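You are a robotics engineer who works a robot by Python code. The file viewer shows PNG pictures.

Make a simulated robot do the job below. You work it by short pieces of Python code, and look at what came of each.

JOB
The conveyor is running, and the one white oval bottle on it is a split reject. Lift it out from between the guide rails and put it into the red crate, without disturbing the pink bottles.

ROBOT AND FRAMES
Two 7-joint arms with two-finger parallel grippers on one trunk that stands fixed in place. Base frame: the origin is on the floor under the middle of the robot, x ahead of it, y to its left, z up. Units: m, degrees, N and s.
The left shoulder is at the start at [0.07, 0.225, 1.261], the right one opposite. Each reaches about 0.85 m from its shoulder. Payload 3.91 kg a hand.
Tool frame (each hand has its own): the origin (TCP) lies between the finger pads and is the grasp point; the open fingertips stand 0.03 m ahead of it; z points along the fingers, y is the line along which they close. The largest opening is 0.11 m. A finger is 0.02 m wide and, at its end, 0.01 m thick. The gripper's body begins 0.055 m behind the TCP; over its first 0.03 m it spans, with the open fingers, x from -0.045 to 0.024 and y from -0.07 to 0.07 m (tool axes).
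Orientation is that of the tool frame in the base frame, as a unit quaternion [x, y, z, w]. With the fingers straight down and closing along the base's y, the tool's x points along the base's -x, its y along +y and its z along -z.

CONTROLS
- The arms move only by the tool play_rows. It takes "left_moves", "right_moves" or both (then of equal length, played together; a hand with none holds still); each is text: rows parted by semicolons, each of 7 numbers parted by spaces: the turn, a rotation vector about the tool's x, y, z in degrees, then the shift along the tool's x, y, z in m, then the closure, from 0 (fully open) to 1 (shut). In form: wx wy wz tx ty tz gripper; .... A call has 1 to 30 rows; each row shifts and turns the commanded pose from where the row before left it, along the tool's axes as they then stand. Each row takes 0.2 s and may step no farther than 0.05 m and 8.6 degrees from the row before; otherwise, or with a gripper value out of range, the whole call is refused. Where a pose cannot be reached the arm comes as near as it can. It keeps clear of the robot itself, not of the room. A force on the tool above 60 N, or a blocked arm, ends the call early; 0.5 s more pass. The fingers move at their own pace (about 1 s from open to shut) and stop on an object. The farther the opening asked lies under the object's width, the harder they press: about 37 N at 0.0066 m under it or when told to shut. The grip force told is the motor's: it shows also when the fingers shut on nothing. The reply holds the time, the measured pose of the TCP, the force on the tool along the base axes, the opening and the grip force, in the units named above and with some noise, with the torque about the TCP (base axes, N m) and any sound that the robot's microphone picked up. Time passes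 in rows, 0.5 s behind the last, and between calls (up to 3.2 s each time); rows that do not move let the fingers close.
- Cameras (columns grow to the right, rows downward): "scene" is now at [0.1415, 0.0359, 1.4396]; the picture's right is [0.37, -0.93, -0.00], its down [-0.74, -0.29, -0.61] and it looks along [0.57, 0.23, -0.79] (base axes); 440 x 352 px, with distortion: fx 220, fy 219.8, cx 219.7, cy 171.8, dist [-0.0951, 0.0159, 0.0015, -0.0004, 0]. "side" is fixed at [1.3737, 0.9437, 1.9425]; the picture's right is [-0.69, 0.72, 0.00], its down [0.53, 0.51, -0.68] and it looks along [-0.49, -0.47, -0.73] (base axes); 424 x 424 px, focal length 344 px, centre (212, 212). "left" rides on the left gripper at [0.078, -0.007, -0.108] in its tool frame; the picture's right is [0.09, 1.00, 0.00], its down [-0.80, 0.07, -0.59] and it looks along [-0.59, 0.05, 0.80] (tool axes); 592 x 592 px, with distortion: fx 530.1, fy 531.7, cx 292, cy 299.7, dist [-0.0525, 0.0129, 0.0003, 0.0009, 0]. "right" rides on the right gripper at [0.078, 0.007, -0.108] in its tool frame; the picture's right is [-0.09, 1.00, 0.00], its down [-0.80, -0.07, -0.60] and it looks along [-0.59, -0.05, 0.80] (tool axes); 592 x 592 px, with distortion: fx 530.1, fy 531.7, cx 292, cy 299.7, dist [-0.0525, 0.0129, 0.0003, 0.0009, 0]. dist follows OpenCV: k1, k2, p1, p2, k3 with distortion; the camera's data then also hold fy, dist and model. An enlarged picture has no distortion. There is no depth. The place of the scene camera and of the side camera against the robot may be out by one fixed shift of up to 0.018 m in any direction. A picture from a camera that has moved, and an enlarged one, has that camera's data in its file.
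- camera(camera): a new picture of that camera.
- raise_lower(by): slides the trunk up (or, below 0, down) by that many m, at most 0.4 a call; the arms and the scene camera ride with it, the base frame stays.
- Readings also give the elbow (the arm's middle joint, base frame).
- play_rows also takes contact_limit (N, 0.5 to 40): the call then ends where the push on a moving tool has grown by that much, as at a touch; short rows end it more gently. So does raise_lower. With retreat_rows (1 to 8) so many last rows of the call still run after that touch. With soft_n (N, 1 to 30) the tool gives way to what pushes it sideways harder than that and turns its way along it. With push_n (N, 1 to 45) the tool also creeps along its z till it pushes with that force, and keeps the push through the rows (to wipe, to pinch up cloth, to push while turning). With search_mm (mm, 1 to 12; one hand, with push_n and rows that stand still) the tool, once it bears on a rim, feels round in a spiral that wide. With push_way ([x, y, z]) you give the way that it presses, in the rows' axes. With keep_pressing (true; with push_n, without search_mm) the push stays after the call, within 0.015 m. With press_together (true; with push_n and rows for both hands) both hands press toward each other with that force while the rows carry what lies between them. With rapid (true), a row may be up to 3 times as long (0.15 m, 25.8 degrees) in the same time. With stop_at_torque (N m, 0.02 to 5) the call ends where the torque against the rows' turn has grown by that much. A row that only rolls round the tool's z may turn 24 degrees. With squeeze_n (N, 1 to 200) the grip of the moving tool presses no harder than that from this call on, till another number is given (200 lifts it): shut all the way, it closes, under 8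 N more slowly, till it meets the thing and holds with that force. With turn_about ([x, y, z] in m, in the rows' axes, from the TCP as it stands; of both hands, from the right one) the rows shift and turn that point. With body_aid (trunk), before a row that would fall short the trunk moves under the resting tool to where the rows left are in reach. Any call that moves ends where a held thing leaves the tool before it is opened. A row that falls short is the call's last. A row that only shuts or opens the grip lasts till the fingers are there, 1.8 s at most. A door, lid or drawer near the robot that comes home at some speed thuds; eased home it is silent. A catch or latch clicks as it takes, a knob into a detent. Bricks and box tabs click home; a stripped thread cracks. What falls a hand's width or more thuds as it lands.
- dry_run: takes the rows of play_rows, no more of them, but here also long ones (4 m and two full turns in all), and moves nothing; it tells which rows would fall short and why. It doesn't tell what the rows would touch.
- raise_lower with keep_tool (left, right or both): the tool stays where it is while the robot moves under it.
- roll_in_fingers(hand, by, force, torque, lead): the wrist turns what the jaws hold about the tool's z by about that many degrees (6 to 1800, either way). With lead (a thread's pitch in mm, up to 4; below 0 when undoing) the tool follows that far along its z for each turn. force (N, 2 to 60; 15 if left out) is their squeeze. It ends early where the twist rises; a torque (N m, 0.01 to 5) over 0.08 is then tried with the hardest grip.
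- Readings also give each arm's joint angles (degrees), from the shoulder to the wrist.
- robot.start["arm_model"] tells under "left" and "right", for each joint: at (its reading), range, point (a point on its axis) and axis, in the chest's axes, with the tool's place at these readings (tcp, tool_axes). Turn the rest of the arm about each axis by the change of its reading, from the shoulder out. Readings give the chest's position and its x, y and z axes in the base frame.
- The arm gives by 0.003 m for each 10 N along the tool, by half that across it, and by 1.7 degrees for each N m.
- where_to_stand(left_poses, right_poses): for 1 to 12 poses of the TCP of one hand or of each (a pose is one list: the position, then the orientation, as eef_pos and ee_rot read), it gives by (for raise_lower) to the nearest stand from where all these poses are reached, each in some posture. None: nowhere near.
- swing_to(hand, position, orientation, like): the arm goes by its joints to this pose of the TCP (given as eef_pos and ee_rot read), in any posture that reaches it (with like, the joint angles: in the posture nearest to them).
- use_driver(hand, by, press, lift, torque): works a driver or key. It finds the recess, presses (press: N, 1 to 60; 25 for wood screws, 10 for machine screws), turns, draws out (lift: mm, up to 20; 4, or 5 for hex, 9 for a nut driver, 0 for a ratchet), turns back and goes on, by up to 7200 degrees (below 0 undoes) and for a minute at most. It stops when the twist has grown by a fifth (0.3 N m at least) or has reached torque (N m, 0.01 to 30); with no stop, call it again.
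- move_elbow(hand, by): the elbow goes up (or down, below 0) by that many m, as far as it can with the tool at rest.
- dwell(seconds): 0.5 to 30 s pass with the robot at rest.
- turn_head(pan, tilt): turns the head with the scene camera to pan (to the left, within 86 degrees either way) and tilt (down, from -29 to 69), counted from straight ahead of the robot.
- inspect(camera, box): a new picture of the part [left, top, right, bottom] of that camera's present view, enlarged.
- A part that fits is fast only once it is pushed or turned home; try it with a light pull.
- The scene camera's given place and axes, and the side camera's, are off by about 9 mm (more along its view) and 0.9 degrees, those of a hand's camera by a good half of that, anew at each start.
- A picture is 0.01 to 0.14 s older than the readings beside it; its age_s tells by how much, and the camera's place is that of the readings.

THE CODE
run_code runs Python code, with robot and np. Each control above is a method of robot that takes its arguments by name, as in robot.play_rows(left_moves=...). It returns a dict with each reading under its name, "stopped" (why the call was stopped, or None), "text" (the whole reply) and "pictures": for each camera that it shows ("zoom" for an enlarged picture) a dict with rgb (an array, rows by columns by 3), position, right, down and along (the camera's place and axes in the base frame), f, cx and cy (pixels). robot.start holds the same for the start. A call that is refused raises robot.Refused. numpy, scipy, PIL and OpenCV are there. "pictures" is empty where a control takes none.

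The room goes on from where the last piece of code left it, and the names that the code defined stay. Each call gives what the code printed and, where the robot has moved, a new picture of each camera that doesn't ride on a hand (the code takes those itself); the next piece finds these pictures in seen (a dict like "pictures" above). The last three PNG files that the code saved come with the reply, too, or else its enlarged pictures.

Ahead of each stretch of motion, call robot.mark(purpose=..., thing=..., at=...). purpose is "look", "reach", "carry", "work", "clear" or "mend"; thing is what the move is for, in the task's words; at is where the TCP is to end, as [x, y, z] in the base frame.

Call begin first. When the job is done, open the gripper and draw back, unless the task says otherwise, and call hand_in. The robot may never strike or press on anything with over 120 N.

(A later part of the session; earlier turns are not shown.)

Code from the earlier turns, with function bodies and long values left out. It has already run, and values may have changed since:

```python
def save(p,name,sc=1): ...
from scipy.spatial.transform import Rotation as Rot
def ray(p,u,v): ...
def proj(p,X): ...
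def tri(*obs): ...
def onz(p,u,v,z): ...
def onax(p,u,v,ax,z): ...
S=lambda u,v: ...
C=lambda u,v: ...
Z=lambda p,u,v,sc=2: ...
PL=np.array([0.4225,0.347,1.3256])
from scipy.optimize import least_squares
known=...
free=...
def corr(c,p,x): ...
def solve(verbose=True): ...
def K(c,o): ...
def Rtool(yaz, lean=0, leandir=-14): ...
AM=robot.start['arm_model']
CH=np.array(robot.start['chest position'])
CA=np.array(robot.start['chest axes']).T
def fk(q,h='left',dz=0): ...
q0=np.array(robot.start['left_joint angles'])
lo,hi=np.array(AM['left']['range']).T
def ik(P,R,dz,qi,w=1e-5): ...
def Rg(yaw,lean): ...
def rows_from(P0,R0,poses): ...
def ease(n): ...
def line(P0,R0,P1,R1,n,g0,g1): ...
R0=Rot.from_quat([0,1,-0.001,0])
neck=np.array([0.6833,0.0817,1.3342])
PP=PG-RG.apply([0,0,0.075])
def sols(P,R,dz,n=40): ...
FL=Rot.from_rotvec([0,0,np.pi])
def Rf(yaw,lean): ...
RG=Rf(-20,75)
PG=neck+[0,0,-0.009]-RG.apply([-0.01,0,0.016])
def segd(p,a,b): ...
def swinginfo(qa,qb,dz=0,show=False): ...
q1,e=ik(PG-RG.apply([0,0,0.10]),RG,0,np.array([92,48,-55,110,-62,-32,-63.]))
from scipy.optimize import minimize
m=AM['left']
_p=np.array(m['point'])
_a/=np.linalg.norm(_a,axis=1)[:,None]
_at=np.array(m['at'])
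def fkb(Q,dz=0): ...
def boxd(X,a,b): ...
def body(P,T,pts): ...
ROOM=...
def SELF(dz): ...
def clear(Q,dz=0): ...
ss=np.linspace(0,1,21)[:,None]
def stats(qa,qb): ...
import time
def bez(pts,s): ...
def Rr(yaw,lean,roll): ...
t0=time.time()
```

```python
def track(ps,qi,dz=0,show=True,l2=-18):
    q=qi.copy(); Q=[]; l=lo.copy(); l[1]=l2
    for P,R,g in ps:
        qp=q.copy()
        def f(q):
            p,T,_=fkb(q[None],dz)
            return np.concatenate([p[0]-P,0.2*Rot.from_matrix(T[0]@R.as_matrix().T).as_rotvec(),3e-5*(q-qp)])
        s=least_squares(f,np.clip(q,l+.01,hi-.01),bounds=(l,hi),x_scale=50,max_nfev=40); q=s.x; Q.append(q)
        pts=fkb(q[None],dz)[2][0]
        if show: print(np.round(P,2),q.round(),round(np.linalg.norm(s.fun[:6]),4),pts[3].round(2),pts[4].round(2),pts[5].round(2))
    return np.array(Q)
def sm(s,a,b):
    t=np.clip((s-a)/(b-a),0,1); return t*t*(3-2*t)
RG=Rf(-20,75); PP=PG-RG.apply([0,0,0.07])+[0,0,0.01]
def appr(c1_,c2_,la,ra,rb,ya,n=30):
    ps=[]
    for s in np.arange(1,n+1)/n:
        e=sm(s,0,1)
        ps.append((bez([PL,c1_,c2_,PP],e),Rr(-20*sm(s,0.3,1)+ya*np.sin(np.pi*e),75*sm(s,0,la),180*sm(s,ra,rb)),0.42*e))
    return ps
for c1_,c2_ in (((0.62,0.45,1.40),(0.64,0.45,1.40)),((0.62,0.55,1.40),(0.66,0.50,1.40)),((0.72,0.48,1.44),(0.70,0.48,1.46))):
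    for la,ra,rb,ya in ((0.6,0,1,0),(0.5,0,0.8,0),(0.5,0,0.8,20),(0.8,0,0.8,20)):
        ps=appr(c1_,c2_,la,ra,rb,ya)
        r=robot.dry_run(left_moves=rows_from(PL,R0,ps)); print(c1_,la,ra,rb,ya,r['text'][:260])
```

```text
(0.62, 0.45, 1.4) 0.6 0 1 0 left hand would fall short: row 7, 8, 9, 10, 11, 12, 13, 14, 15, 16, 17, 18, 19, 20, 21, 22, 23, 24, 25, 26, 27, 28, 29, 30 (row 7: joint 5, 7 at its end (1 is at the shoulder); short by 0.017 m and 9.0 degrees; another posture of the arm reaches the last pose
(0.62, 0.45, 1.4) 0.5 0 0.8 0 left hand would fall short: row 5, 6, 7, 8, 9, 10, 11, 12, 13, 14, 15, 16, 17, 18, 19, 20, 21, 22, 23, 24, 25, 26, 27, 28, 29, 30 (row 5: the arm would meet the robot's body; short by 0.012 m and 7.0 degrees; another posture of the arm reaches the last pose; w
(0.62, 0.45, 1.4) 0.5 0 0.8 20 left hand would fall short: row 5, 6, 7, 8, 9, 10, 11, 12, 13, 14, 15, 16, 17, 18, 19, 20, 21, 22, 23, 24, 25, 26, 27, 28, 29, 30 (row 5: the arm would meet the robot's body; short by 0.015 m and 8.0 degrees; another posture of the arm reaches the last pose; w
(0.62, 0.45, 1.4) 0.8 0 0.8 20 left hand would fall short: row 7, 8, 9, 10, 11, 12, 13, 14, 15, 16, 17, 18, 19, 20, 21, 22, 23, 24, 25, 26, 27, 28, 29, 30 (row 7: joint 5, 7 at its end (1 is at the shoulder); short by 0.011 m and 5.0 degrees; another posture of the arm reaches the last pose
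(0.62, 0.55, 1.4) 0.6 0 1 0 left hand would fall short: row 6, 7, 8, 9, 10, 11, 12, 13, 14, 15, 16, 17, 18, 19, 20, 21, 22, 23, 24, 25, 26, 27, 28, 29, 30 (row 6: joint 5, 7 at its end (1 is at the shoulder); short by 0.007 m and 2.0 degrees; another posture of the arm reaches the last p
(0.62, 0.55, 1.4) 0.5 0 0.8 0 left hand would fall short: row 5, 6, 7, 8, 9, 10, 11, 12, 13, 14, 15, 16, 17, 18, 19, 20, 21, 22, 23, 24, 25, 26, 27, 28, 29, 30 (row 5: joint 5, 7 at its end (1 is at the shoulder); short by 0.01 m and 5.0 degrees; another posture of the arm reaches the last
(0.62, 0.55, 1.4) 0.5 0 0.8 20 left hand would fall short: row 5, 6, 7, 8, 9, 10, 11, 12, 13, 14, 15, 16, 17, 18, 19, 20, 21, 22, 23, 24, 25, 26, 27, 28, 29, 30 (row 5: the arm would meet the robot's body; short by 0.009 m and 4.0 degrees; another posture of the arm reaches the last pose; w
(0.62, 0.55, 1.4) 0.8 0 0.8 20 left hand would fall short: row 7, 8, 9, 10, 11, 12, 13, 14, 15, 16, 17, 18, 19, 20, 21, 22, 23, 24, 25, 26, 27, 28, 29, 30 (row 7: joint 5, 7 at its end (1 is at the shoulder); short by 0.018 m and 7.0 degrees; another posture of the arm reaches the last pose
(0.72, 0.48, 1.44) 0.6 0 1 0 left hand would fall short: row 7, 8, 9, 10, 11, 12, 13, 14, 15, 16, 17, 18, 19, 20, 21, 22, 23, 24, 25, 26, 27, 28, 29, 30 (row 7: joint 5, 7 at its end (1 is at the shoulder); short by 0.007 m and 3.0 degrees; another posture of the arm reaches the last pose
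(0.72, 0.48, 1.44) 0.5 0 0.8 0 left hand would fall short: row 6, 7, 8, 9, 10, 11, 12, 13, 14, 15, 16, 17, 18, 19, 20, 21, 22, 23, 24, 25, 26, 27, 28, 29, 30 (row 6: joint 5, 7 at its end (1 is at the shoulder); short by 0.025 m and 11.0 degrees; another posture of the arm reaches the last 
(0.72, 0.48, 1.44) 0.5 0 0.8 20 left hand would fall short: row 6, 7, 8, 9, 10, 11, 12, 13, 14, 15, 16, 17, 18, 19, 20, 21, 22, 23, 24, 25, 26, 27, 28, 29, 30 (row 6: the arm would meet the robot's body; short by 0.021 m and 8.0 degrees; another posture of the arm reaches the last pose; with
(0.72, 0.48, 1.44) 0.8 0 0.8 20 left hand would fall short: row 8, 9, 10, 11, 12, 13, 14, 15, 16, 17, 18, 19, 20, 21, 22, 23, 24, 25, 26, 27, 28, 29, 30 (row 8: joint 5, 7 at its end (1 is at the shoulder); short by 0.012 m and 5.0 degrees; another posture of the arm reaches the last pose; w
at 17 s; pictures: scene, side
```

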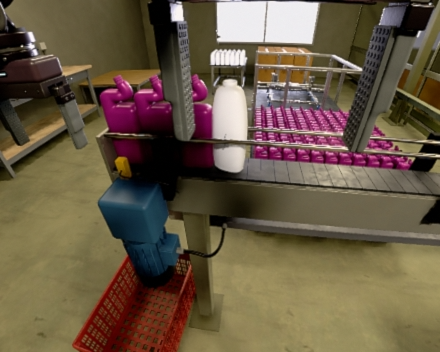

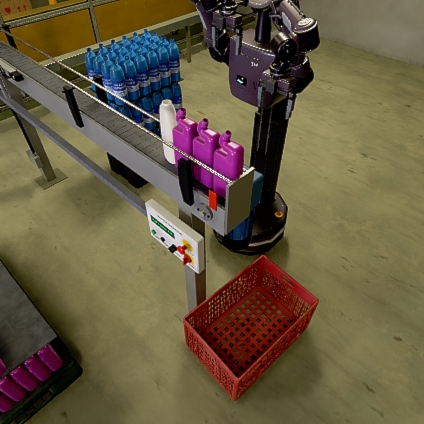

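```python
from scipy.interpolate import BSpline
def basis(nc,n):
    k=3; t=np.r_[[0]*k,np.linspace(0,1,nc-k+1),[1]*k]
    return BSpline.design_matrix(np.linspace(0,1,n),t,k).toarray()
def optpath(qa,PT,RT,mid,end,l2=-15,pin7=0,nc=8,dz=0):
    B=basis(nc,31)
    ini=np.array([np.interp(np.linspace(0,1,nc),[0,.55,1],[qa[j],mid[j],end[j]]) for j in range(7)]).T[1:]
    l=lo+1; l[1]=l2; h=hi-1
    def f(x):
        Q=B@np.vstack([qa,x.reshape(-1,7)]); P,T,pts=fkb(Q,dz); RR=Rot.from_matrix(T)
        X,rr=body(P,T,pts)
        r=[np.diff(P,axis=0).ravel(),0.1*(RR[:-1].inv()*RR[1:]).as_rotvec().ravel(),0.0005*np.diff(Q,axis=0).ravel(),2*np.diff(P,2,axis=0).ravel(),5*(P[-1]-PT),1*(RR[-1]*RT.inv()).as_rotvec()]
        r+=[np.maximum(0,mg-(boxd(X,*b)-rr).min(1)) for b,mg in zip(ROOM.values(),(.03,.04,.04))]
        r+=[np.maximum(0,.02-(boxd(X,*b)-rr).min(1)) for b in SELF(dz).values()]
        r.append(pin7*(Q[6:22,6]+171))
        return np.concatenate(r)
    s=least_squares(f,np.clip(ini,l+.1,h-.1).ravel(),bounds=(np.tile(l,nc-1),np.tile(h,nc-1)),x_scale=50,max_nfev=50)
    return B@np.vstack([qa,s.x.reshape(-1,7)])
def showQ(Q,dz=0,step=2):
    P,T,pts=fkb(Q,dz); RR=Rot.from_matrix(T)
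    print('len',np.linalg.norm(np.diff(P,axis=0),axis=1).sum(),'rot',np.degrees((RR[:-1].inv()*RR[1:]).magnitude().sum()),clear(Q,dz))
    for i in range(0,len(Q),step): print(Q[i].round(),P[i].round(2),T[i][:,2].round(2),T[i][:,0].round(2),pts[i,3].round(2))
    return [(P[i],RR[i],0.42*i/(len(Q)-1)) for i in range(1,len(Q))]
PP=PG-RG.apply([0,0,0.08])+[0,0,0.01]
QA=optpath(q0,PP,Rf(-20,75),[91,-14,80,70,20,-70,-170],[55,0,0,105,-60,-70,-130],pin7=0.001); psA=showQ(QA)
print(robot.dry_run(left_moves=rows_from(PL,R0,psA))['text'])
QB=optpath(q0,PP,Rg(-20,75),[91,-14,80,70,20,-70,-100],[55,-10,0,105,-30,-80,10]); psB=showQ(QB)
print(robot.dry_run(left_moves=rows_from(PL,R0,psB))['text'])
```

```text
len 0.573283841782487 rot 206.12219763533025 {'bottles': 0.002, 'conv': 0.128, 'motor': 0.104, 'rh': 0.018, 'chest': 0.023, 'head': 0.03}
[ 162.  -13.  128.   91.   84.   68. -146.] [0.42 0.35 1.33] [ 0.  0. -1.] [-1.  0. -0.] [0.18 0.17 1.54]
[ 161.  -14.  131.   85.   79.   64. -155.] [0.47 0.34 1.35] [ 0.11  0.06 -0.99] [-0.98  0.19 -0.1 ] [0.18 0.17 1.53]
[ 158.  -14.  130.   77.   80.   58. -163.] [0.51 0.33 1.37] [ 0.23  0.09 -0.97] [-0.91  0.37 -0.18] [0.2  0.17 1.53]
[ 153.  -14.  128.   68.   81.   52. -167.] [0.55 0.32 1.39] [ 0.33  0.11 -0.94] [-0.81  0.54 -0.23] [0.22 0.17 1.52]
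[ 147.  -14.  123.   56.   82.   46. -170.] [0.6  0.3  1.41] [ 0.43  0.16 -0.89] [-0.71  0.67 -0.22] [0.24 0.17 1.5 ]
[ 141.  -15.  114.   44.   83.   37. -171.] [0.64 0.29 1.43] [ 0.53  0.22 -0.82] [-0.61  0.77 -0.2 ] [0.27 0.17 1.48]
[ 133.  -15.   97.   34.   83.   19. -171.] [0.68 0.28 1.45] [ 0.64  0.23 -0.73] [-0.5   0.85 -0.17] [0.29 0.17 1.46]
[ 125.  -15.   71.   28.   83.   -9. -171.] [0.71 0.27 1.46] [ 0.74  0.18 -0.64] [-0.34  0.93 -0.13] [0.31 0.17 1.43]
[ 116.  -14.   41.   28.   82.  -42. -171.] [0.73 0.25 1.46] [ 0.8  0.1 -0.6] [-0.16  0.99 -0.05] [0.33 0.17 1.4 ]
[ 106.  -12.   14.   36.   79.  -69. -171.] [0.73 0.23 1.46] [ 0.82  0.03 -0.58] [0.01 1.   0.06] [0.35 0.17 1.36]
[  96.   -8.   -4.   50.   73.  -85. -171.] [0.72 0.21 1.46] [ 0.85  0.01 -0.53] [0.14 0.96 0.24] [0.37 0.18 1.31]
[  84.   -4.  -13.   69.   60.  -92. -169.] [0.71 0.19 1.45] [ 0.89  0.   -0.46] [0.24 0.84 0.48] [0.37 0.2  1.25]
[  73.   -1.  -15.   86.   39.  -92. -164.] [0.68 0.17 1.43] [ 0.93 -0.01 -0.37] [0.29 0.64 0.71] [0.37 0.22 1.19]
[  63.   -1.  -10.   99.    6.  -89. -155.] [0.66 0.15 1.42] [ 0.96 -0.05 -0.28] [0.28 0.36 0.89] [0.35 0.21 1.14]
[  57.   -6.   -0.  106.  -36.  -85. -140.] [0.63 0.13 1.4 ] [ 0.97 -0.15 -0.21] [0.23 0.09 0.97] [0.33 0.19 1.11]
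[  57.  -15.   14.  108.  -83.  -82. -119.] [0.61 0.11 1.37] [ 0.94 -0.3  -0.19] [ 0.18 -0.07  0.98] [0.33 0.15 1.12]
every row is in reach
len 0.5485331544438602 rot 89.77842381684233 {'bottles': 0.005, 'conv': 0.12, 'motor': 0.118, 'rh': 0.002, 'chest': 0.013, 'head': 0.032}
[ 162.  -13.  128.   91.   84.   68. -146.] [0.42 0.35 1.33] [ 0.  0. -1.] [-1.  0. -0.] [0.18 0.17 1.54]
[ 160.  -14.  127.   87.   83.   59. -147.] [0.46 0.34 1.34] [ 0.15 -0.   -0.99] [-0.99  0.02 -0.15] [0.18 0.17 1.53]
[ 157.  -15.  125.   82.   83.   49. -147.] [0.5  0.33 1.36] [ 0.29 -0.02 -0.96] [-0.95  0.04 -0.29] [0.2  0.17 1.53]
[ 154.  -14.  122.   76.   83.   40. -146.] [0.54 0.33 1.38] [ 0.41 -0.04 -0.91] [-0.91  0.06 -0.42] [0.21 0.17 1.52]
[ 150.  -14.  119.   69.   83.   31. -144.] [0.58 0.32 1.39] [ 0.52 -0.04 -0.86] [-0.85  0.09 -0.52] [0.23 0.17 1.51]
[ 144.  -15.  113.   62.   83.   20. -142.] [0.62 0.31 1.41] [ 0.61 -0.05 -0.79] [-0.78  0.1  -0.61] [0.25 0.17 1.49]
[ 137.  -15.  103.   57.   83.    4. -138.] [0.66 0.31 1.42] [ 0.71 -0.09 -0.7 ] [-0.69  0.11 -0.72] [0.28 0.17 1.47]
[ 128.  -15.   89.   53.   83.  -18. -134.] [0.7  0.3  1.43] [ 0.81 -0.17 -0.57] [-0.56  0.1  -0.82] [0.31 0.17 1.44]
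[ 118.  -15.   72.   53.   83.  -44. -129.] [0.72 0.29 1.43] [ 0.86 -0.27 -0.44] [-0.44  0.09 -0.9 ] [0.33 0.17 1.4 ]
[ 107.  -15.   55.   56.   83.  -66. -122.] [0.72 0.27 1.43] [ 0.86 -0.36 -0.36] [-0.36  0.08 -0.93] [0.35 0.16 1.36]
[  97.  -15.   38.   63.   83.  -82. -114.] [0.71 0.25 1.43] [ 0.86 -0.39 -0.32] [-0.33  0.07 -0.94] [0.36 0.16 1.31]
[  87.  -15.   24.   72.   81.  -92. -104.] [0.69 0.23 1.42] [ 0.87 -0.39 -0.31] [-0.31  0.07 -0.95] [0.37 0.16 1.26]
[ 78. -14.  12.  83.  75. -96. -91.] [0.67 0.2  1.42] [ 0.88 -0.37 -0.31] [-0.29  0.1  -0.95] [0.36 0.15 1.22]
[ 70. -14.   3.  94.  65. -97. -77.] [0.65 0.17 1.41] [ 0.89 -0.34 -0.3 ] [-0.27  0.15 -0.95] [0.35 0.15 1.18]
[ 61. -14.  -4. 104.  54. -95. -62.] [0.62 0.14 1.39] [ 0.9  -0.32 -0.29] [-0.25  0.16 -0.96] [0.34 0.15 1.14]
[ 53. -15.  -9. 113.  45. -93. -48.] [0.6  0.11 1.37] [ 0.91 -0.33 -0.26] [-0.25  0.09 -0.97] [0.31 0.14 1.1 ]
left hand would fall short: row 25, 26, 27, 28, 29, 30 (row 25: the arm would meet the robot's body; short by 0.015 m and 1.0 degrees; another posture of the arm reaches the last pose; with body_aid the robot looks for a place from which the rows are in reach)
at 17 s; pictures: scene, side
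```

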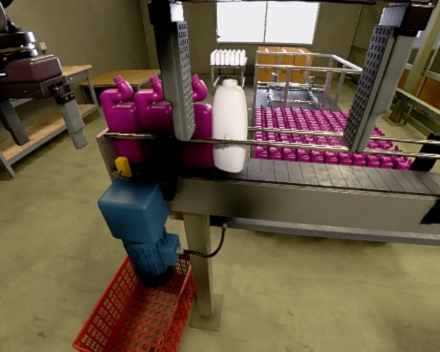

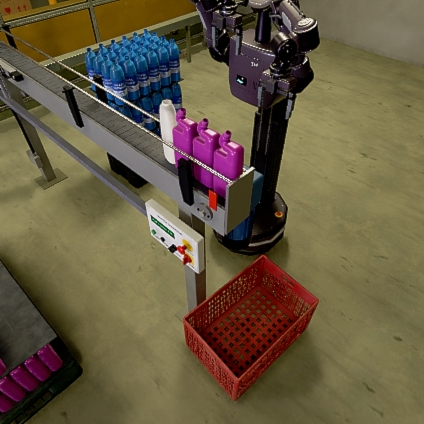

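```python
RG=Rg(-18,70)
PG=neck+[0,0,-0.008]-RG.apply([0.01,0,0.019]); PP=PG-RG.apply([0,0,0.075])+[0,0,0.012]; print(PG,PP)
ROOM['bottles']=([.655,.12,1.09],[.72,.43,1.348])
tail=[(PG,RG,.4),(PG+[0,-.006,.14],RG,.4),(np.array([.575,.20,1.475]),Rg(-12,70),.4),(np.array([.60,.57,1.45]),Rg(0,70),.4),(np.array([.69,.57,1.0]),Rg(0,70),.4)]
cands={}
for l2 in (-13.5,-10,-6):
    QB=optpath(q0,PP,RG,[91,-5,80,70,20,-70,-100],[55,-5,0,105,-30,-80,10],l2=l2); psB=showQ(QB,step=3); cands[l2]=(QB,psB)
    print(robot.dry_run(left_moves=rows_from(PL,R0,psB))['text'])
    print(robot.dry_run(left_moves=rows_from(PL,R0,psB[1:10:2]+psB[10:]+tail))['text'])
```

```text
[0.6696 0.0862 1.3421] [0.6025 0.1079 1.3797]
len 0.5491841899845891 rot 85.24066714943284 {'bottles': 0.013, 'conv': 0.118, 'motor': 0.112, 'rh': 0.014, 'chest': 0.024, 'head': 0.036}
[ 162.  -13.  128.   91.   84.   68. -146.] [0.42 0.35 1.33] [ 0.  0. -1.] [-1.  0. -0.] [0.18 0.17 1.54]
[ 159.  -13.  128.   83.   83.   56. -145.] [0.48 0.33 1.35] [ 0.21 -0.02 -0.98] [-0.98  0.02 -0.21] [0.19 0.17 1.53]
[ 154.  -12.  126.   73.   83.   44. -142.] [0.55 0.32 1.38] [ 0.39 -0.05 -0.92] [-0.92  0.04 -0.39] [0.21 0.18 1.52]
[ 147.  -13.  120.   61.   83.   32. -137.] [0.61 0.31 1.4 ] [ 0.53 -0.03 -0.85] [-0.85  0.07 -0.53] [0.24 0.18 1.5 ]
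[ 137.  -13.  106.   49.   83.   10. -131.] [0.67 0.3  1.42] [ 0.67 -0.05 -0.74] [-0.73  0.08 -0.68] [0.28 0.18 1.47]
[ 123.  -13.   80.   44.   83.  -27. -124.] [0.72 0.28 1.43] [ 0.81 -0.19 -0.56] [-0.56  0.08 -0.83] [0.32 0.17 1.43]
[ 108.  -13.   50.   48.   83.  -66. -114.] [0.73 0.26 1.43] [ 0.83 -0.33 -0.44] [-0.45  0.07 -0.89] [0.35 0.17 1.36]
[  93.  -13.   25.   62.   82.  -88. -101.] [0.71 0.23 1.42] [ 0.84 -0.37 -0.4 ] [-0.4   0.06 -0.91] [0.37 0.16 1.29]
[ 78. -12.   6.  81.  72. -96. -82.] [0.68 0.19 1.42] [ 0.87 -0.34 -0.37] [-0.36  0.09 -0.93] [0.36 0.16 1.22]
[ 65. -11.  -5.  98.  50. -97. -55.] [0.64 0.15 1.4 ] [ 0.89 -0.28 -0.35] [-0.32  0.15 -0.94] [0.35 0.17 1.16]
[ 55. -12.  -9. 110.  29. -97. -29.] [0.6  0.11 1.38] [ 0.89 -0.29 -0.34] [-0.32  0.11 -0.94] [0.33 0.16 1.11]
left hand would fall short: row 24, 25, 26, 27, 28, 29, 30 (row 24: the arm would meet the robot's body; short by 0.009 m and 1.0 degrees; another posture of the arm reaches the last pose; with body_aid the robot looks for a place from which the rows are in reach)
left hand would fall short: row 19, 20, 21, 22, 23, 24, 25, 26, 27, 28, 29 (row 19: the arm would meet the robot's body; short by 0.009 m and 1.0 degrees; another posture of the arm reaches the last pose; with body_aid the robot looks for a place from which the rows are in reach)
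len 0.5510745316129262 rot 87.29167934789093 {'bottles': 0.013, 'conv': 0.118, 'motor': 0.108, 'rh': 0.01, 'chest': 0.029, 'head': 0.036}
[ 162.  -13.  128.   91.   84.   68. -146.] [0.42 0.35 1.33] [ 0.  0. -1.] [-1.  0. -0.] [0.18 0.17 1.54]
[ 160.  -10.  132.   81.   82.   60. -141.] [0.49 0.33 1.35] [ 0.19 -0.04 -0.98] [-0.98  0.01 -0.19] [0.19 0.19 1.54]
[ 155.   -9.  131.   70.   83.   49. -137.] [0.55 0.32 1.38] [ 0.36 -0.07 -0.93] [-0.93  0.   -0.36] [0.21 0.2  1.52]
[ 147.   -9.  126.   54.   83.   39. -130.] [0.62 0.3  1.4 ] [ 0.49 -0.03 -0.87] [-0.87  0.02 -0.49] [0.25 0.2  1.5 ]
[ 136.  -10.  111.   40.   83.   18. -122.] [0.68 0.28 1.42] [ 0.64 -0.02 -0.77] [-0.77  0.03 -0.64] [0.28 0.19 1.47]
[ 124.  -10.   79.   33.   83.  -24. -114.] [0.72 0.27 1.43] [ 0.77 -0.17 -0.61] [-0.61  0.05 -0.79] [0.32 0.19 1.43]
[ 111.  -10.   45.   37.   83.  -68. -106.] [0.73 0.24 1.43] [ 0.78 -0.34 -0.52] [-0.53  0.07 -0.84] [0.35 0.19 1.38]
[ 96. -10.  19.  54.  82. -93. -96.] [0.71 0.22 1.43] [ 0.8  -0.38 -0.47] [-0.48  0.07 -0.87] [0.37 0.18 1.31]
[  81.   -9.    2.   75.   75. -101.  -80.] [0.68 0.18 1.42] [ 0.83 -0.35 -0.43] [-0.42  0.1  -0.9 ] [0.37 0.18 1.23]
[  68.   -8.   -8.   95.   58. -100.  -58.] [0.64 0.14 1.4 ] [ 0.88 -0.29 -0.39] [-0.36  0.15 -0.92] [0.36 0.18 1.17]
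[ 57. -10. -12. 109.  37. -98. -34.] [0.6  0.11 1.38] [ 0.89 -0.29 -0.34] [-0.33  0.11 -0.94] [0.33 0.17 1.11]
left hand would fall short: row 24, 25, 26, 27, 28, 29 (row 24: the arm would meet the robot's body; short by 0.016 m and 2.0 degrees; another posture of the arm reaches the last pose; with body_aid the robot looks for a place from which the rows are in reach)
left hand would fall short: row 19, 20, 21, 22, 23, 24, 25, 26, 27, 28, 29 (row 19: the arm would meet the robot's body; short by 0.016 m and 2.0 degrees; another posture of the arm reaches the last pose; with body_aid the robot looks for a place from which the rows are in reach)
len 0.5525211060835216 rot 90.67696795977166 {'bottles': 0.013, 'conv': 0.119, 'motor': 0.104, 'rh': 0.012, 'chest': 0.049, 'head': 0.036}
[ 162.  -13.  128.   91.   84.   68. -146.] [0.42 0.35 1.33] [ 0.  0. -1.] [-1.  0. -0.] [0.18 0.17 1.54]
[ 160.   -7.  135.   78.   83.   63. -139.] [0.49 0.33 1.35] [ 0.16 -0.05 -0.99] [-0.99  0.02 -0.16] [0.19 0.21 1.54]
[ 155.   -5.  134.   65.   83.   53. -135.] [0.56 0.32 1.38] [ 0.33 -0.07 -0.94] [-0.94  0.02 -0.34] [0.21 0.21 1.52]
[ 146.   -5.  130.   49.   83.   44. -129.] [0.62 0.3  1.41] [ 0.47 -0.01 -0.88] [-0.88  0.05 -0.47] [0.25 0.21 1.5 ]
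[ 136.   -6.  113.   33.   83.   22. -121.] [0.69 0.29 1.43] [ 0.64 -0.01 -0.77] [-0.77  0.07 -0.63] [0.29 0.21 1.47]
[ 125.   -6.   78.   25.   83.  -25. -113.] [0.73 0.27 1.44] [ 0.76 -0.17 -0.63] [-0.62  0.1  -0.78] [0.32 0.21 1.43]
[ 112.   -6.   39.   30.   83.  -74. -105.] [0.72 0.25 1.43] [ 0.74 -0.36 -0.57] [-0.57  0.12 -0.82] [0.34 0.21 1.39]
[  98.   -6.   13.   47.   83. -101.  -96.] [0.71 0.22 1.43] [ 0.75 -0.41 -0.53] [-0.53  0.12 -0.84] [0.37 0.2  1.32]
[  84.   -5.   -3.   70.   83. -109.  -87.] [0.68 0.18 1.42] [ 0.81 -0.36 -0.47] [-0.45  0.14 -0.88] [0.37 0.2  1.25]
[  74.   -1.  -16.   89.   83. -108.  -76.] [0.64 0.15 1.4 ] [ 0.87 -0.3  -0.4 ] [-0.36  0.16 -0.92] [0.37 0.21 1.2 ]
[  67.    2.  -26.  102.   83. -106.  -62.] [0.6  0.11 1.38] [ 0.89 -0.29 -0.34] [-0.33  0.11 -0.94] [0.36 0.23 1.16]
left hand would fall short: row 25, 26, 27, 28, 29, 30 (row 25: the arm would meet the robot's body; short by 0.018 m and 3.0 degrees; another posture of the arm reaches the last pose; with body_aid the robot looks for a place from which the rows are in reach)
left hand would fall short: row 20, 21, 22, 23, 24, 25, 26, 27, 28, 29 (row 20: the arm would meet the robot's body; short by 0.018 m and 3.0 degrees; another posture of the arm reaches the last pose; with body_aid the robot looks for a place from which the rows are in reach)
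at 17 s; pictures: scene, side
```

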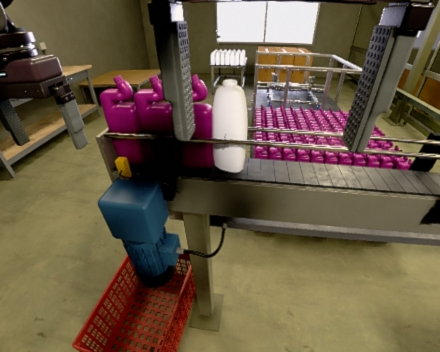

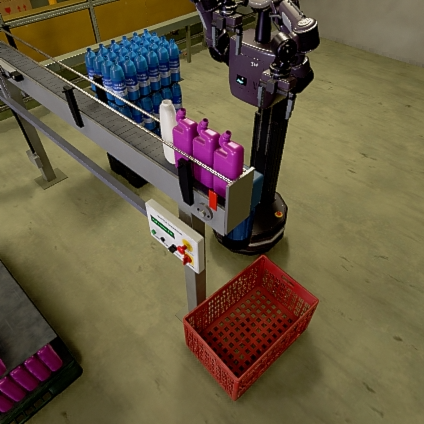

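```python
RG=Rf(-18,70)
PG=neck+[0,0,-0.008]-RG.apply([-0.01,0,0.019]); PP=PG-RG.apply([0,0,0.07])+[0,0,0.022]; print(PG,PP)
tail=[(PG,RG,.4),(PG+[0,-.006,.14],RG,.4),(np.array([.575,.20,1.475]),Rf(-12,70),.4),(np.array([.60,.57,1.45]),Rf(0,70),.4),(np.array([.69,.57,1.0]),Rf(0,70),.4)]
for l2 in (-14,-10):
    QA=optpath(q0,PP,RG,[91,-8,80,70,20,-70,-170],[55,0,0,105,-40,-80,-140],l2=l2,pin7=0.001); psA=showQ(QA,step=3); cands[l2]=(QA,psA)
    rows=rows_from(PL,R0,psA); M=np.array([[float(v) for v in r.split()] for r in rows.split(';')])
    print(np.linalg.norm(M[:,:3],axis=1).round(1),np.linalg.norm(M[:,3:6],axis=1).round(3))
    print(robot.dry_run(left_moves=rows)['text'])
    print(robot.dry_run(left_moves=rows_from(PL,R0,psA[1:10:2]+psA[10:]+tail))['text'])
```

```text
[0.6696 0.0862 1.3421] [0.607  0.1065 1.388 ]
len 0.5612780236839592 rot 202.90478807321304 {'bottles': 0.019, 'conv': 0.128, 'motor': 0.104, 'rh': 0.021, 'chest': 0.02, 'head': 0.033}
[ 162.  -13.  128.   91.   84.   68. -146.] [0.42 0.35 1.33] [ 0.  0. -1.] [-1.  0. -0.] [0.18 0.17 1.54]
[ 160.  -14.  131.   81.   80.   62. -159.] [0.49 0.33 1.36] [ 0.16  0.08 -0.98] [-0.95  0.29 -0.13] [0.19 0.17 1.53]
[ 153.  -14.  128.   67.   82.   53. -167.] [0.55 0.31 1.39] [ 0.33  0.11 -0.94] [-0.81  0.55 -0.22] [0.22 0.17 1.52]
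[ 144.  -14.  120.   48.   83.   43. -171.] [0.62 0.29 1.42] [ 0.47  0.2  -0.86] [-0.65  0.73 -0.19] [0.26 0.17 1.49]
[ 133.  -14.   98.   32.   83.   20. -171.] [0.68 0.28 1.45] [ 0.64  0.24 -0.73] [-0.49  0.86 -0.15] [0.29 0.17 1.46]
[ 121.  -14.   55.   24.   83.  -26. -171.] [0.72 0.26 1.46] [ 0.77  0.14 -0.62] [-0.23  0.97 -0.07] [0.32 0.17 1.42]
[ 108.  -11.   12.   32.   79.  -73. -171.] [0.73 0.23 1.46] [ 0.79  0.02 -0.61] [0.03 1.   0.08] [0.35 0.17 1.37]
[  93.   -5.  -13.   54.   70.  -94. -171.] [0.71 0.2  1.45] [ 0.83 -0.   -0.56] [0.23 0.91 0.34] [0.37 0.2  1.3 ]
[  78.   -0.  -19.   81.   49.  -97. -170.] [0.68 0.16 1.44] [ 0.89 -0.01 -0.45] [0.35 0.66 0.67] [0.37 0.22 1.22]
[  65.   -2.  -13.   99.   16.  -95. -168.] [0.64 0.13 1.42] [ 0.93 -0.08 -0.36] [0.37 0.26 0.89] [0.35 0.21 1.15]
[  55.  -14.   -2.  109.  -16.  -95. -171.] [0.61 0.1  1.39] [ 0.92 -0.22 -0.33] [ 0.32 -0.09  0.94] [0.32 0.15 1.11]
[6.6 6.5 6.5 6.4 6.2 6.  5.9 5.7 5.6 5.5 5.5 5.7 6.1 6.2 6.1 5.9 5.8 5.7
 5.9 6.6 7.4 8.2 8.7 9.  9.2 9.1 8.8 8.2 7.5 6.6] [0.025 0.025 0.025 0.025 0.025 0.025 0.026 0.026 0.025 0.025 0.023 0.021
 0.019 0.015 0.012 0.01  0.01  0.011 0.01  0.011 0.013 0.015 0.016 0.017
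 0.017 0.017 0.017 0.017 0.018 0.019]
every row is in reach
left hand would fall short: row 29, 30 (row 29: the arm would meet the robot's body; short by 0.374 m and 13.0 degrees; another posture of the arm reaches the last pose; with body_aid the robot looks for a place from which the rows are in reach)
len 0.5592655360024652 rot 211.46735111715722 {'bottles': 0.016, 'conv': 0.126, 'motor': 0.106, 'rh': 0.032, 'chest': 0.04, 'head': 0.036}
[ 162.  -13.  128.   91.   84.   68. -146.] [0.42 0.35 1.33] [ 0.  0. -1.] [-1.  0. -0.] [0.18 0.17 1.54]
[ 160.  -10.  134.   79.   80.   64. -158.] [0.49 0.33 1.36] [ 0.16  0.03 -0.99] [-0.94  0.29 -0.15] [0.19 0.19 1.54]
[ 154.  -10.  131.   65.   82.   54. -167.] [0.56 0.32 1.39] [ 0.34  0.05 -0.94] [-0.8   0.55 -0.26] [0.22 0.19 1.52]
[ 145.  -10.  124.   47.   83.   44. -170.] [0.63 0.3  1.42] [ 0.48  0.12 -0.87] [-0.63  0.73 -0.25] [0.26 0.19 1.5 ]
[ 134.  -10.  103.   30.   83.   20. -171.] [0.69 0.28 1.45] [ 0.66  0.14 -0.74] [-0.45  0.86 -0.24] [0.29 0.19 1.46]
[ 123.  -10.   61.   22.   82.  -29. -171.] [0.72 0.26 1.46] [ 0.77  0.01 -0.63] [-0.17  0.97 -0.19] [0.32 0.19 1.43]
[ 111.   -8.   19.   29.   77.  -77. -171.] [0.73 0.23 1.46] [ 0.77 -0.13 -0.62] [ 0.13  0.99 -0.06] [0.35 0.19 1.38]
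[  95.   -5.   -4.   52.   61.  -98. -170.] [0.71 0.2  1.45] [ 0.78 -0.14 -0.61] [0.36 0.89 0.26] [0.37 0.2  1.3 ]
[  78.   -4.   -8.   79.   29.  -99. -162.] [0.69 0.17 1.44] [ 0.85 -0.09 -0.52] [0.46 0.61 0.65] [0.37 0.2  1.22]
[  65.   -7.   -2.   96.  -23.  -93. -141.] [0.65 0.13 1.42] [ 0.93 -0.1  -0.36] [0.37 0.25 0.89] [0.35 0.19 1.15]
[  63.  -10.    8.  102.  -83.  -83. -112.] [0.62 0.1  1.38] [ 0.94 -0.25 -0.23] [ 0.22 -0.07  0.97] [0.35 0.18 1.14]
[6.4 6.5 6.5 6.5 6.3 6.1 5.9 5.7 5.5 5.4 5.5 5.8 6.2 6.3 6.3 6.2 6.2 6.5
 7.  7.9 8.8 9.3 9.6 9.5 9.2 8.8 8.4 8.1 7.8 7.6] [0.026 0.026 0.026 0.025 0.025 0.025 0.026 0.026 0.025 0.024 0.023 0.021
 0.018 0.015 0.011 0.009 0.009 0.01  0.01  0.012 0.013 0.014 0.015 0.016
 0.017 0.017 0.017 0.018 0.019 0.019]
every row is in reach
every row is in reach
at 17 s; pictures: scene, side
```

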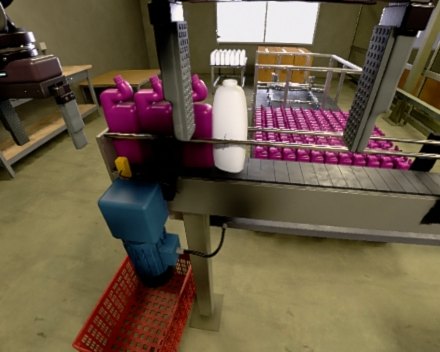

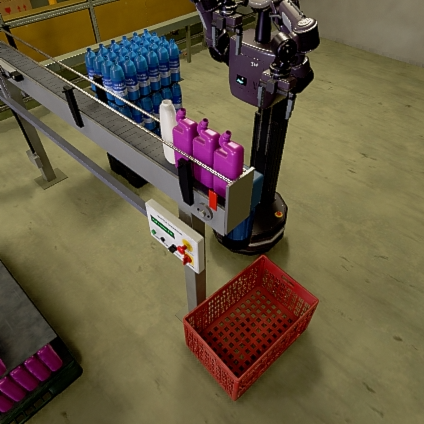

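```python
def optpath2(qa,PT,RT,mid,end,l2=-11,nc=8,dz=0):
    B=basis(nc,31)
    ini=np.array([np.interp(np.linspace(0,1,nc),[0,.55,1],[qa[j],mid[j],end[j]]) for j in range(7)]).T[1:-1]
    l=lo+1; l[1]=l2; l[4]=-76; h=hi-1
    def f(x):
        Q=B@np.vstack([qa,x.reshape(-1,7),end]); P,T,pts=fkb(Q,dz); RR=Rot.from_matrix(T)
        X,rr=body(P,T,pts)
        r=[np.diff(P,axis=0).ravel(),0.1*(RR[:-1].inv()*RR[1:]).as_rotvec().ravel(),0.0008*np.diff(Q,axis=0).ravel(),2*np.diff(P,2,axis=0).ravel()]
        r+=[2*np.maximum(0,mg-(boxd(X,*b)-rr).min(1))[:-3] for b,mg in zip(ROOM.values(),(.045,.04,.04))]
        r+=[np.maximum(0,.025-(boxd(X,*b)-rr).min(1)) for b in SELF(dz).values()]
        r.append(0.001*(Q[6:19,6]+171))
        return np.concatenate(r)
    s=least_squares(f,np.clip(ini,l+.1,h-.1).ravel(),bounds=(np.tile(l,nc-2),np.tile(h,nc-2)),x_scale=50,max_nfev=60)
    return basis(nc,301)@np.vstack([qa,s.x.reshape(-1,7),end])
def resample(Q,P0,Ra,P1,Rb,n=30,g=(0,.45)):
    P,T,_=fkb(Q); RR=Rot.from_matrix(T)
    d=np.r_[0,np.cumsum(np.hypot(np.linalg.norm(np.diff(P,axis=0),axis=1),0.4*(RR[:-1].inv()*RR[1:]).magnitude()))]; d/=d[-1]
    v=np.ones(n); v[0]=v[-1]=.5; v[1]=v[-2]=.85; t=np.cumsum(v)/v.sum()
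    out=[]
    for s in t:
        i=int(np.argmin(abs(d-s)))
        dR=(1-s)*(Ra*RR[0].inv()).as_rotvec()+s*(Rb*RR[-1].inv()).as_rotvec()
        out.append((P[i]+(1-s)*(P0-P[0])+s*(P1-P[-1]),Rot.from_rotvec(dR)*RR[i],g[0]+(g[1]-g[0])*sm(s,.4,.9)))
    return out
RP=Rf(-18,76)
PP=PG-RG.apply([0,0,0.06])+[0,0,0.016]
qe,e=ik(PP-[.004,.001,0],RP,0,np.array([75,25,-25,105,-70,-50,-85.])); print(qe,e)
Q=optpath2(q0,PP,RP,[105,-8,40,30,20,-40,-170],qe); showQ(Q[::10],step=2)
psA=resample(Q,PL,R0,PP,RP)
rows=rows_from(PL,R0,psA); M=np.array([[float(v) for v in r.split()] for r in rows.split(';')])
print(np.linalg.norm(M[:,:3],axis=1).round(1),np.linalg.norm(M[:,3:6],axis=1).round(3))
print(robot.dry_run(left_moves=rows)['text'])
print(robot.dry_run(left_moves=rows_from(PL,R0,psA[1:10:2]+psA[10:]+tail))['text'])
Qt=track(psA,q0); print(clear(Qt))
```

```text
[ 74.7231  26.7751 -24.4981 103.7968 -79.3385 -50.0932 -75.6231] 1.1285092251713882e-06
len 0.592978960273471 rot 217.79536333624608 {'bottles': 0.01, 'conv': 0.132, 'motor': 0.107, 'rh': 0.032, 'chest': 0.038, 'head': 0.036}
[ 162.  -13.  128.   91.   84.   68. -146.] [0.42 0.35 1.33] [ 0.  0. -1.] [-1.  0. -0.] [0.18 0.17 1.54]
[ 161.  -12.  131.   84.   82.   63. -154.] [0.47 0.34 1.35] [ 0.14  0.01 -0.99] [-0.97  0.18 -0.14] [0.18 0.18 1.54]
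[ 159.  -11.  130.   76.   82.   55. -161.] [0.51 0.33 1.38] [ 0.28  0.   -0.96] [-0.9   0.35 -0.26] [0.19 0.18 1.53]
[ 154.  -11.  126.   67.   82.   46. -167.] [0.56 0.33 1.4 ] [ 0.41  0.01 -0.91] [-0.79  0.5  -0.35] [0.21 0.18 1.52]
[ 149.  -11.  121.   56.   83.   37. -170.] [0.6  0.32 1.43] [ 0.53  0.04 -0.85] [-0.68  0.63 -0.39] [0.24 0.19 1.51]
[ 142.  -11.  111.   45.   83.   25. -171.] [0.65 0.31 1.45] [ 0.63  0.07 -0.77] [-0.56  0.73 -0.39] [0.26 0.19 1.49]
[ 134.  -11.   95.   36.   83.    6. -171.] [0.68 0.3  1.46] [ 0.73  0.06 -0.68] [-0.42  0.82 -0.38] [0.29 0.19 1.47]
[ 126.  -11.   72.   31.   83.  -21. -171.] [0.71 0.28 1.47] [ 0.8  0.  -0.6] [-0.25  0.91 -0.34] [0.31 0.19 1.44]
[ 117.  -10.   45.   31.   80.  -51. -169.] [0.73 0.27 1.48] [ 0.83 -0.08 -0.55] [-0.08  0.97 -0.25] [0.33 0.19 1.41]
[ 107.   -9.   20.   38.   71.  -76. -166.] [0.73 0.25 1.48] [ 0.84 -0.12 -0.53] [ 0.09  0.99 -0.09] [0.35 0.19 1.36]
[  95.   -6.    2.   52.   56.  -89. -159.] [0.73 0.22 1.47] [ 0.84 -0.09 -0.53] [0.21 0.96 0.17] [0.37 0.19 1.31]
[  84.   -2.   -9.   70.   33.  -93. -148.] [0.71 0.2  1.46] [ 0.88 -0.   -0.48] [0.27 0.83 0.48] [0.37 0.21 1.25]
[  74.    3.  -13.   86.    3.  -90. -133.] [0.69 0.17 1.45] [ 0.94  0.06 -0.34] [0.24 0.62 0.75] [0.37 0.23 1.19]
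[  68.    8.  -13.   96.  -31.  -83. -113.] [0.67 0.15 1.43] [ 0.98  0.02 -0.19] [0.17 0.37 0.91] [0.36 0.26 1.16]
[ 67.  15. -14. 101. -62. -70. -93.] [0.64 0.13 1.41] [ 0.98 -0.13 -0.14] [0.15 0.13 0.98] [0.35 0.3  1.16]
[ 75.  27. -24. 104. -79. -50. -76.] [0.62 0.1  1.38] [ 0.92 -0.3  -0.24] [ 0.23 -0.07  0.97] [0.34 0.35 1.21]
[3.8 5.9 7.3 7.2 7.  6.7 7.  6.7 7.1 7.  7.3 7.7 7.7 7.8 8.5 8.1 7.5 8.2
 7.8 8.1 8.3 8.2 8.  7.6 8.1 7.8 7.6 7.4 6.5 4. ] [0.016 0.024 0.029 0.028 0.029 0.029 0.032 0.031 0.032 0.029 0.026 0.021
 0.016 0.014 0.014 0.012 0.01  0.012 0.012 0.013 0.014 0.014 0.014 0.014
 0.016 0.018 0.02  0.021 0.019 0.012]
every row is in reach
every row is in reach
[0.44 0.35 1.33] [ 162.  -13.  129.   89.   84.   66. -148.] 0.0 [0.18 0.18 1.54] [0.37 0.38 1.55] [0.43 0.34 1.52]
[0.46 0.34 1.34] [ 161.  -12.  130.   85.   83.   64. -151.] 0.0 [0.18 0.18 1.54] [0.38 0.38 1.56] [0.44 0.34 1.53]
[0.48 0.34 1.36] [ 160.  -11.  130.   81.   82.   60. -155.] 0.0 [0.19 0.18 1.54] [0.39 0.38 1.57] [0.45 0.34 1.55]
[0.51 0.33 1.37] [ 159.  -11.  130.   77.   81.   57. -160.] 0.0 [0.19 0.18 1.53] [0.4  0.37 1.58] [0.46 0.33 1.56]
[0.53 0.33 1.39] [ 158.  -10.  131.   73.   80.   53. -164.] 0.0 [0.2  0.19 1.53] [0.41 0.37 1.59] [0.47 0.33 1.57]
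[0.56 0.33 1.4 ] [ 157.  -10.  131.   69.   78.   50. -169.] 0.0 [0.2  0.19 1.53] [0.42 0.36 1.6 ] [0.48 0.33 1.57]
[0.58 0.32 1.42] [ 154.  -10.  130.   64.   77.   46. -172.] 0.0 [0.21 0.19 1.52] [0.43 0.35 1.61] [0.49 0.32 1.58]
[0.61 0.32 1.43] [ 149.  -10.  124.   56.   80.   39. -172.] 0.0 [0.23 0.19 1.51] [0.45 0.34 1.62] [0.51 0.31 1.59]
[0.64 0.31 1.44] [ 144.  -11.  117.   48.   81.   31. -172.] 0.0 [0.25 0.19 1.5 ] [0.46 0.33 1.63] [0.52 0.3  1.6 ]
[0.67 0.3  1.46] [ 139.  -11.  108.   41.   82.   20. -172.] 0.0 [0.27 0.19 1.48] [0.48 0.31 1.64] [0.54 0.29 1.6 ]
[0.69 0.3  1.46] [ 134.  -11.   97.   36.   82.    7. -172.] 0.0 [0.29 0.19 1.47] [0.49 0.29 1.64] [0.55 0.29 1.59]
[0.71 0.29 1.47] [ 129.  -11.   82.   32.   82.  -10. -172.] 0.0001 [0.3  0.19 1.45] [0.5  0.27 1.64] [0.56 0.28 1.59]
[0.72 0.28 1.47] [ 124.  -11.   66.   30.   81.  -29. -172.] 0.0001 [0.32 0.19 1.43] [0.51 0.25 1.63] [0.56 0.28 1.58]
[0.73 0.27 1.48] [ 119.  -11.   50.   30.   80.  -46. -172.] 0.0 [0.33 0.19 1.41] [0.52 0.23 1.62] [0.57 0.28 1.58]
[0.73 0.25 1.48] [ 113.  -10.   35.   33.   77.  -62. -172.] 0.0 [0.34 0.18 1.39] [0.53 0.21 1.6 ] [0.57 0.28 1.58]
[0.73 0.24 1.47] [ 108.  -10.   23.   37.   73.  -73. -172.] 0.0 [0.35 0.18 1.37] [0.54 0.2  1.58] [0.57 0.27 1.58]
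[0.73 0.23 1.47] [ 103.   -9.   13.   42.   70.  -80. -172.] 0.0 [0.36 0.18 1.35] [0.54 0.18 1.57] [0.57 0.25 1.57]
[0.73 0.22 1.47] [  98.   -8.    4.   48.   67.  -86. -172.] 0.0 [0.36 0.18 1.32] [0.54 0.17 1.55] [0.57 0.24 1.57]
[0.72 0.21 1.46] [  94.   -7.   -3.   55.   63.  -89. -172.] 0.0 [0.37 0.19 1.3 ] [0.53 0.16 1.53] [0.56 0.22 1.56]
[0.71 0.2  1.46] [  89.   -5.   -9.   62.   60.  -91. -172.] 0.0 [0.37 0.2  1.27] [0.52 0.14 1.51] [0.55 0.2  1.55]
[0.71 0.19 1.46] [  85.   -3.  -14.   69.   56.  -91. -172.] 0.0 [0.37 0.2  1.25] [0.51 0.13 1.49] [0.54 0.18 1.54]
[0.7  0.18 1.45] [  80.   -1.  -18.   76.   52.  -90. -172.] 0.0 [0.37 0.21 1.23] [0.5  0.13 1.47] [0.52 0.17 1.53]
[0.69 0.17 1.45] [  76.    0.  -20.   83.   48.  -88. -172.] 0.0 [0.37 0.22 1.21] [0.49 0.12 1.45] [0.51 0.16 1.51]
[0.68 0.16 1.44] [  72.    1.  -21.   89.   42.  -86. -172.] 0.0 [0.36 0.23 1.18] [0.47 0.12 1.43] [0.49 0.15 1.49]
[0.67 0.15 1.43] [  66.    2.  -20.   96.   34.  -82. -172.] 0.0 [0.36 0.23 1.15] [0.46 0.13 1.4 ] [0.48 0.15 1.47]
[0.66 0.14 1.42] [  60.    0.  -17.  101.   23.  -80. -172.] 0.0 [0.34 0.22 1.13] [0.45 0.14 1.38] [0.47 0.15 1.45]
[0.65 0.13 1.41] [  55.   -3.  -12.  106.   10.  -79. -172.] 0.0 [0.33 0.2  1.11] [0.44 0.15 1.37] [0.46 0.15 1.44]
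[0.63 0.12 1.4 ] [  52.   -9.   -5.  109.   -5.  -80. -172.] 0.0 [0.32 0.18 1.09] [0.43 0.16 1.36] [0.45 0.15 1.43]
[0.62 0.11 1.39] [  51.  -16.    1.  110.  -18.  -84. -172.] 0.0 [0.31 0.15 1.09] [0.42 0.17 1.35] [0.44 0.16 1.42]
[0.62 0.1  1.38] [  51.  -18.    3.  111.  -23.  -87. -172.] 0.0039 [0.31 0.13 1.09] [0.42 0.17 1.35] [0.44 0.16 1.42]
{'bottles': 0.01, 'conv': 0.131, 'motor': 0.104, 'rh': 0.034, 'chest': 0.006, 'head': 0.04}
at 17 s; pictures: scene, side
```

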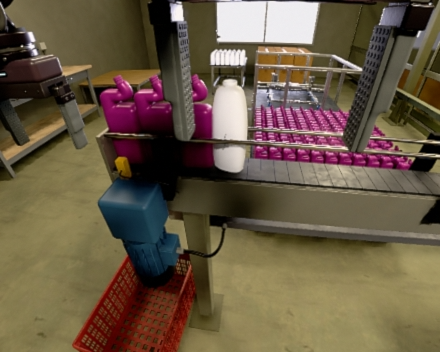

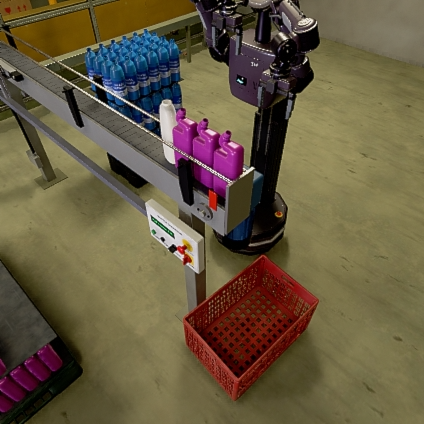

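```python
robot.mark(purpose='reach',thing='white oval bottle',at=[float(v) for v in PG])
r=robot.play_rows(left_moves=rows); print(r['text']); last=r
Pc,Rc=psA[-1][0],psA[-1][1]; print(Pc,Rc.as_quat())
l1=robot.camera(camera='left')['pictures']['left']; save(l1,'a.png',1.5)
z15=robot.inspect(camera='side',box=[140,60,220,140])['pictures']['zoom']; save(z15,'b.png',2)
```

```text
t: 26.7
left_eef_pos: [0.6172, 0.1028, 1.3778]
left_ee_rot: [0.778, -0.123, 0.609, 0.097]
left_ft_force: [0.8, 0.0, 0.7]
left_moment: [0.0, 0.01, -0.03]
left_grip_width: 0.0611
left_gripper_force: 0.0
left_joint angles: [85.7, 38.3, -42.4, 105.8, -69.9, -40.3, -67.1]
left_elbow: [0.3174, 0.4025, 1.2586]
right_eef_pos: [0.3073, 0.0154, 1.4121]
right_ee_rot: [0.0, 1.0, -0.001, -0.001]
right_ft_force: [-0.5, 0.2, 0.7]
right_moment: [0.01, 0.01, 0.02]
right_grip_width: 0.1099
right_gripper_force: 0.0
right_joint angles: [158.0, 10.9, -118.7, 83.6, 79.7, 114.9, -42.5]
right_elbow: [0.1888, -0.2628, 1.5354]
left joints allow a turn about the tool's z of: [110.0, -250.0]
trunk travel left (down, up): [-0.756, 0.184]
chest position: [0.0043, 0.0014, 1.2603]
chest axes: [[1.0, 0.0, -0.0038], [0.0, 1.0, -0.0009], [0.0038, 0.0009, 1.0]]
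head pan, tilt: [8.0, 35.9]
[0.616  0.1036 1.3786] [ 0.7783 -0.1233  0.6081  0.0963]
at 27 s; pictures: scene, side, a.png, b.png
```

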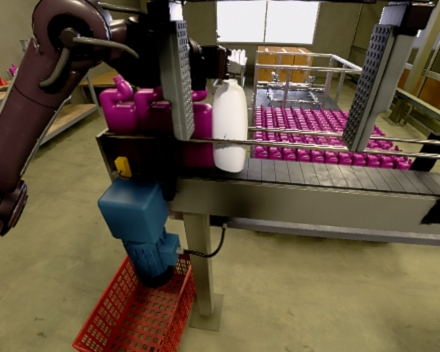

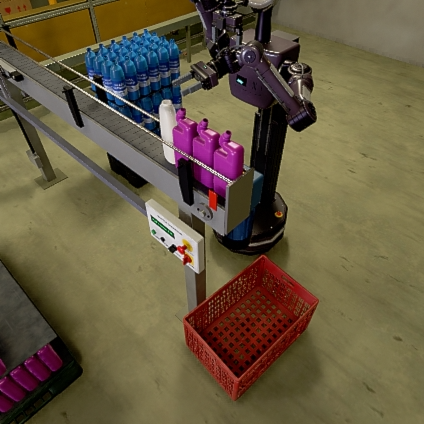

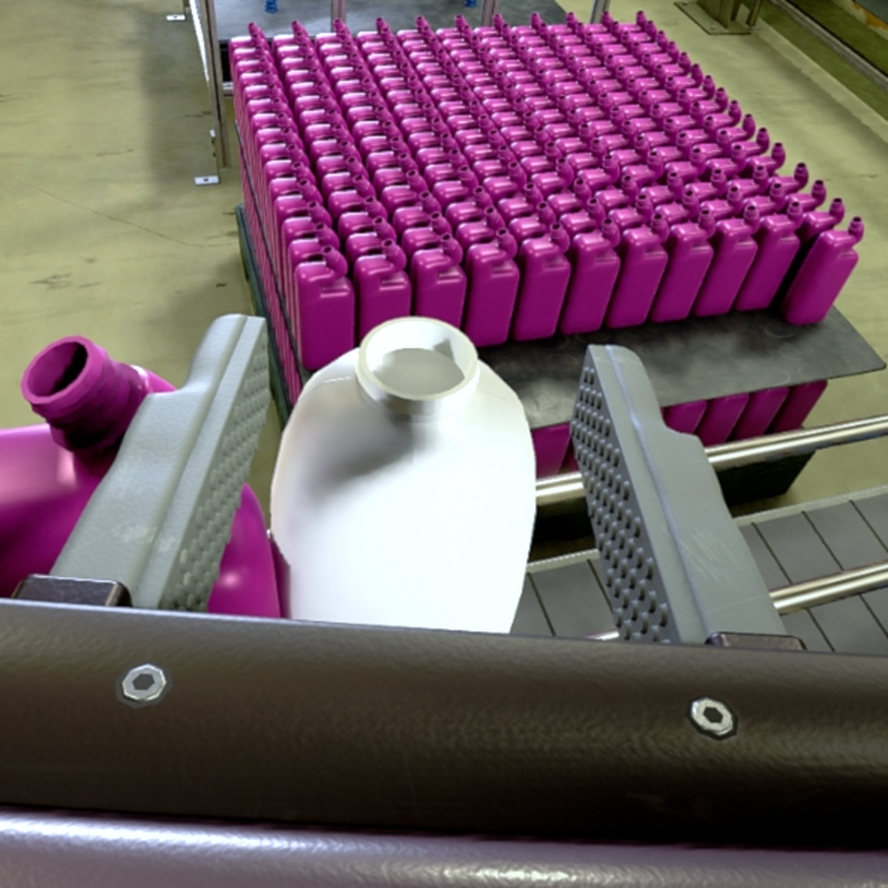

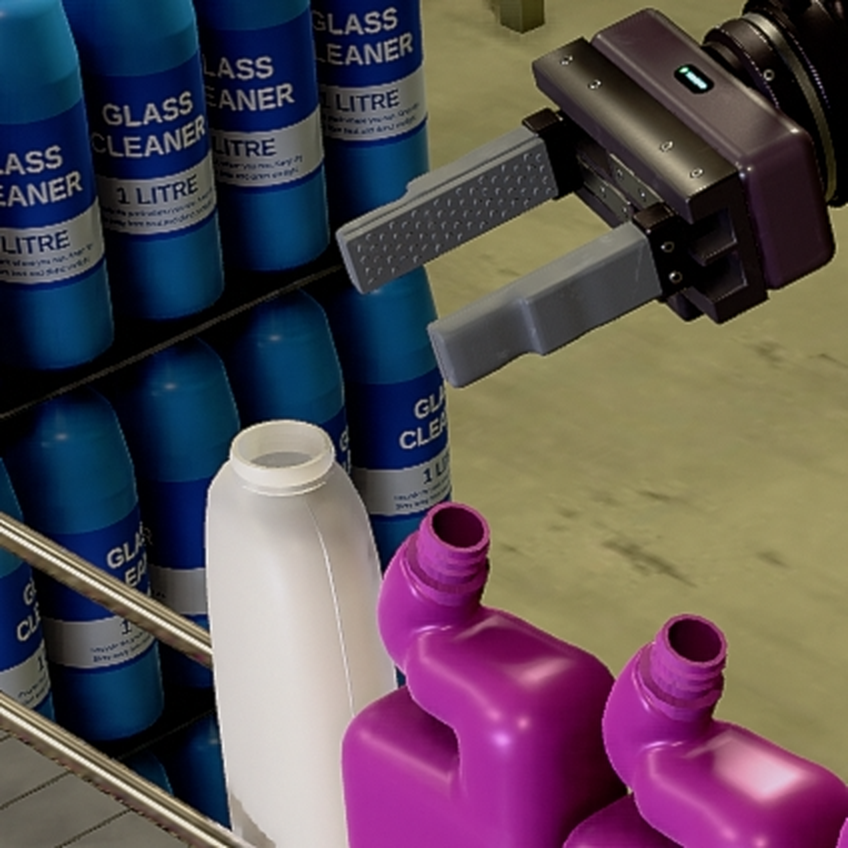

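```python
Pm=np.array(last['left_eef_pos']); Rm=Rot.from_quat(last['left_ee_rot']); w=last['left_grip_width']/2
T_=lambda *v:Pm+Rm.apply(v)
known+=[('side',Z(z15,342,233),T_(.01,w,.03)),('side',Z(z15,363,294),T_(-.01,w,.03)),('side',Z(z15,427,325),T_(.01,-w,.03)),
('left',Z(l1,265,318,1.5),T_(.01,-w,.03)),('left',Z(l1,271,392,1.5),T_(-.01,-w,.03)),('left',Z(l1,588,346,1.5),T_(.01,w,.03)),('left',Z(l1,570,421,1.5),T_(-.01,w,.03))]
free['wtop']+= [('left',Z(l1,419,358,1.5)),('side',Z(z15,282,447))]
free['p1']+= [('left',Z(l1,55,370,1.5)),('side',Z(z15,458,528))]
xs=solve(False)
for c,o,X in known[-7:]:
    q=corr(c,o[0],xs); print(c,((proj(q,X)[0]-o[1:])/q['f']*((X-q['position'])@q['along'])*1000).round(1))
z16=robot.inspect(camera='scene',box=[195,45,268,103])['pictures']['zoom']; save(z16,'a.png',2)
z17=robot.inspect(camera='left',box=[160,180,420,440])['pictures']['zoom']; save(z17,'b.png',1.5)
print(((proj(corr('scene',z16,xs),[T_(-.01,w,.03),T_(-.01,w+.01,.03),T_(-.01,-w,.03),T_(.01,w+.01,.03)])+.5)*2-.5))
```

```text
stopO [0.6204 0.4321 1.2027] [0.0018 0.0016 0.0013]
stopI [0.62   0.4229 1.2028] [0.0018 0.0016 0.0013]
sens1 [0.5966 0.3784 1.1447] [0.0018 0.0011 0.0017]
sens2 [0.5975 0.3542 1.1442] [0.0018 0.0011 0.0017]
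foot1 [0.5909 0.1149 0.0062] [0.0034 0.0034 0.0038]
foot2 [0.5926 0.291  0.0063] [0.0034 0.0034 0.0039]
crFL [0.9157 0.6812 0.3083] [0.0037 0.0034 0.0083]
crNL [0.3291 0.7287 0.3096] [0.0026 0.004  0.0068]
wtop [0.684  0.0818 1.3333] [0.0011 0.0007 0.0009]
p1 [0.6889 0.1703 1.3427] [0.0013 0.0008 0.0009]
p2 [0.6829 0.268  1.3415] [0.0021 0.0013 0.001 ]
p3 [0.684  0.3662 1.3415] [0.0022 0.0016 0.0011]
side [0.2 3. ]
side [-0.8  0.6]
side [-1.8 -0.5]
left [ 1.1 -1.9]
left [0.7 1.1]
left [ 0.7 -2.5]
left [ 0.4 -0.4]
[[486.5973 349.2438]
 [539.4085 354.1348]
 [182.3855 321.0701]
 [555.0224 226.3685]]
at 31 s; pictures: a.png, b.png
```

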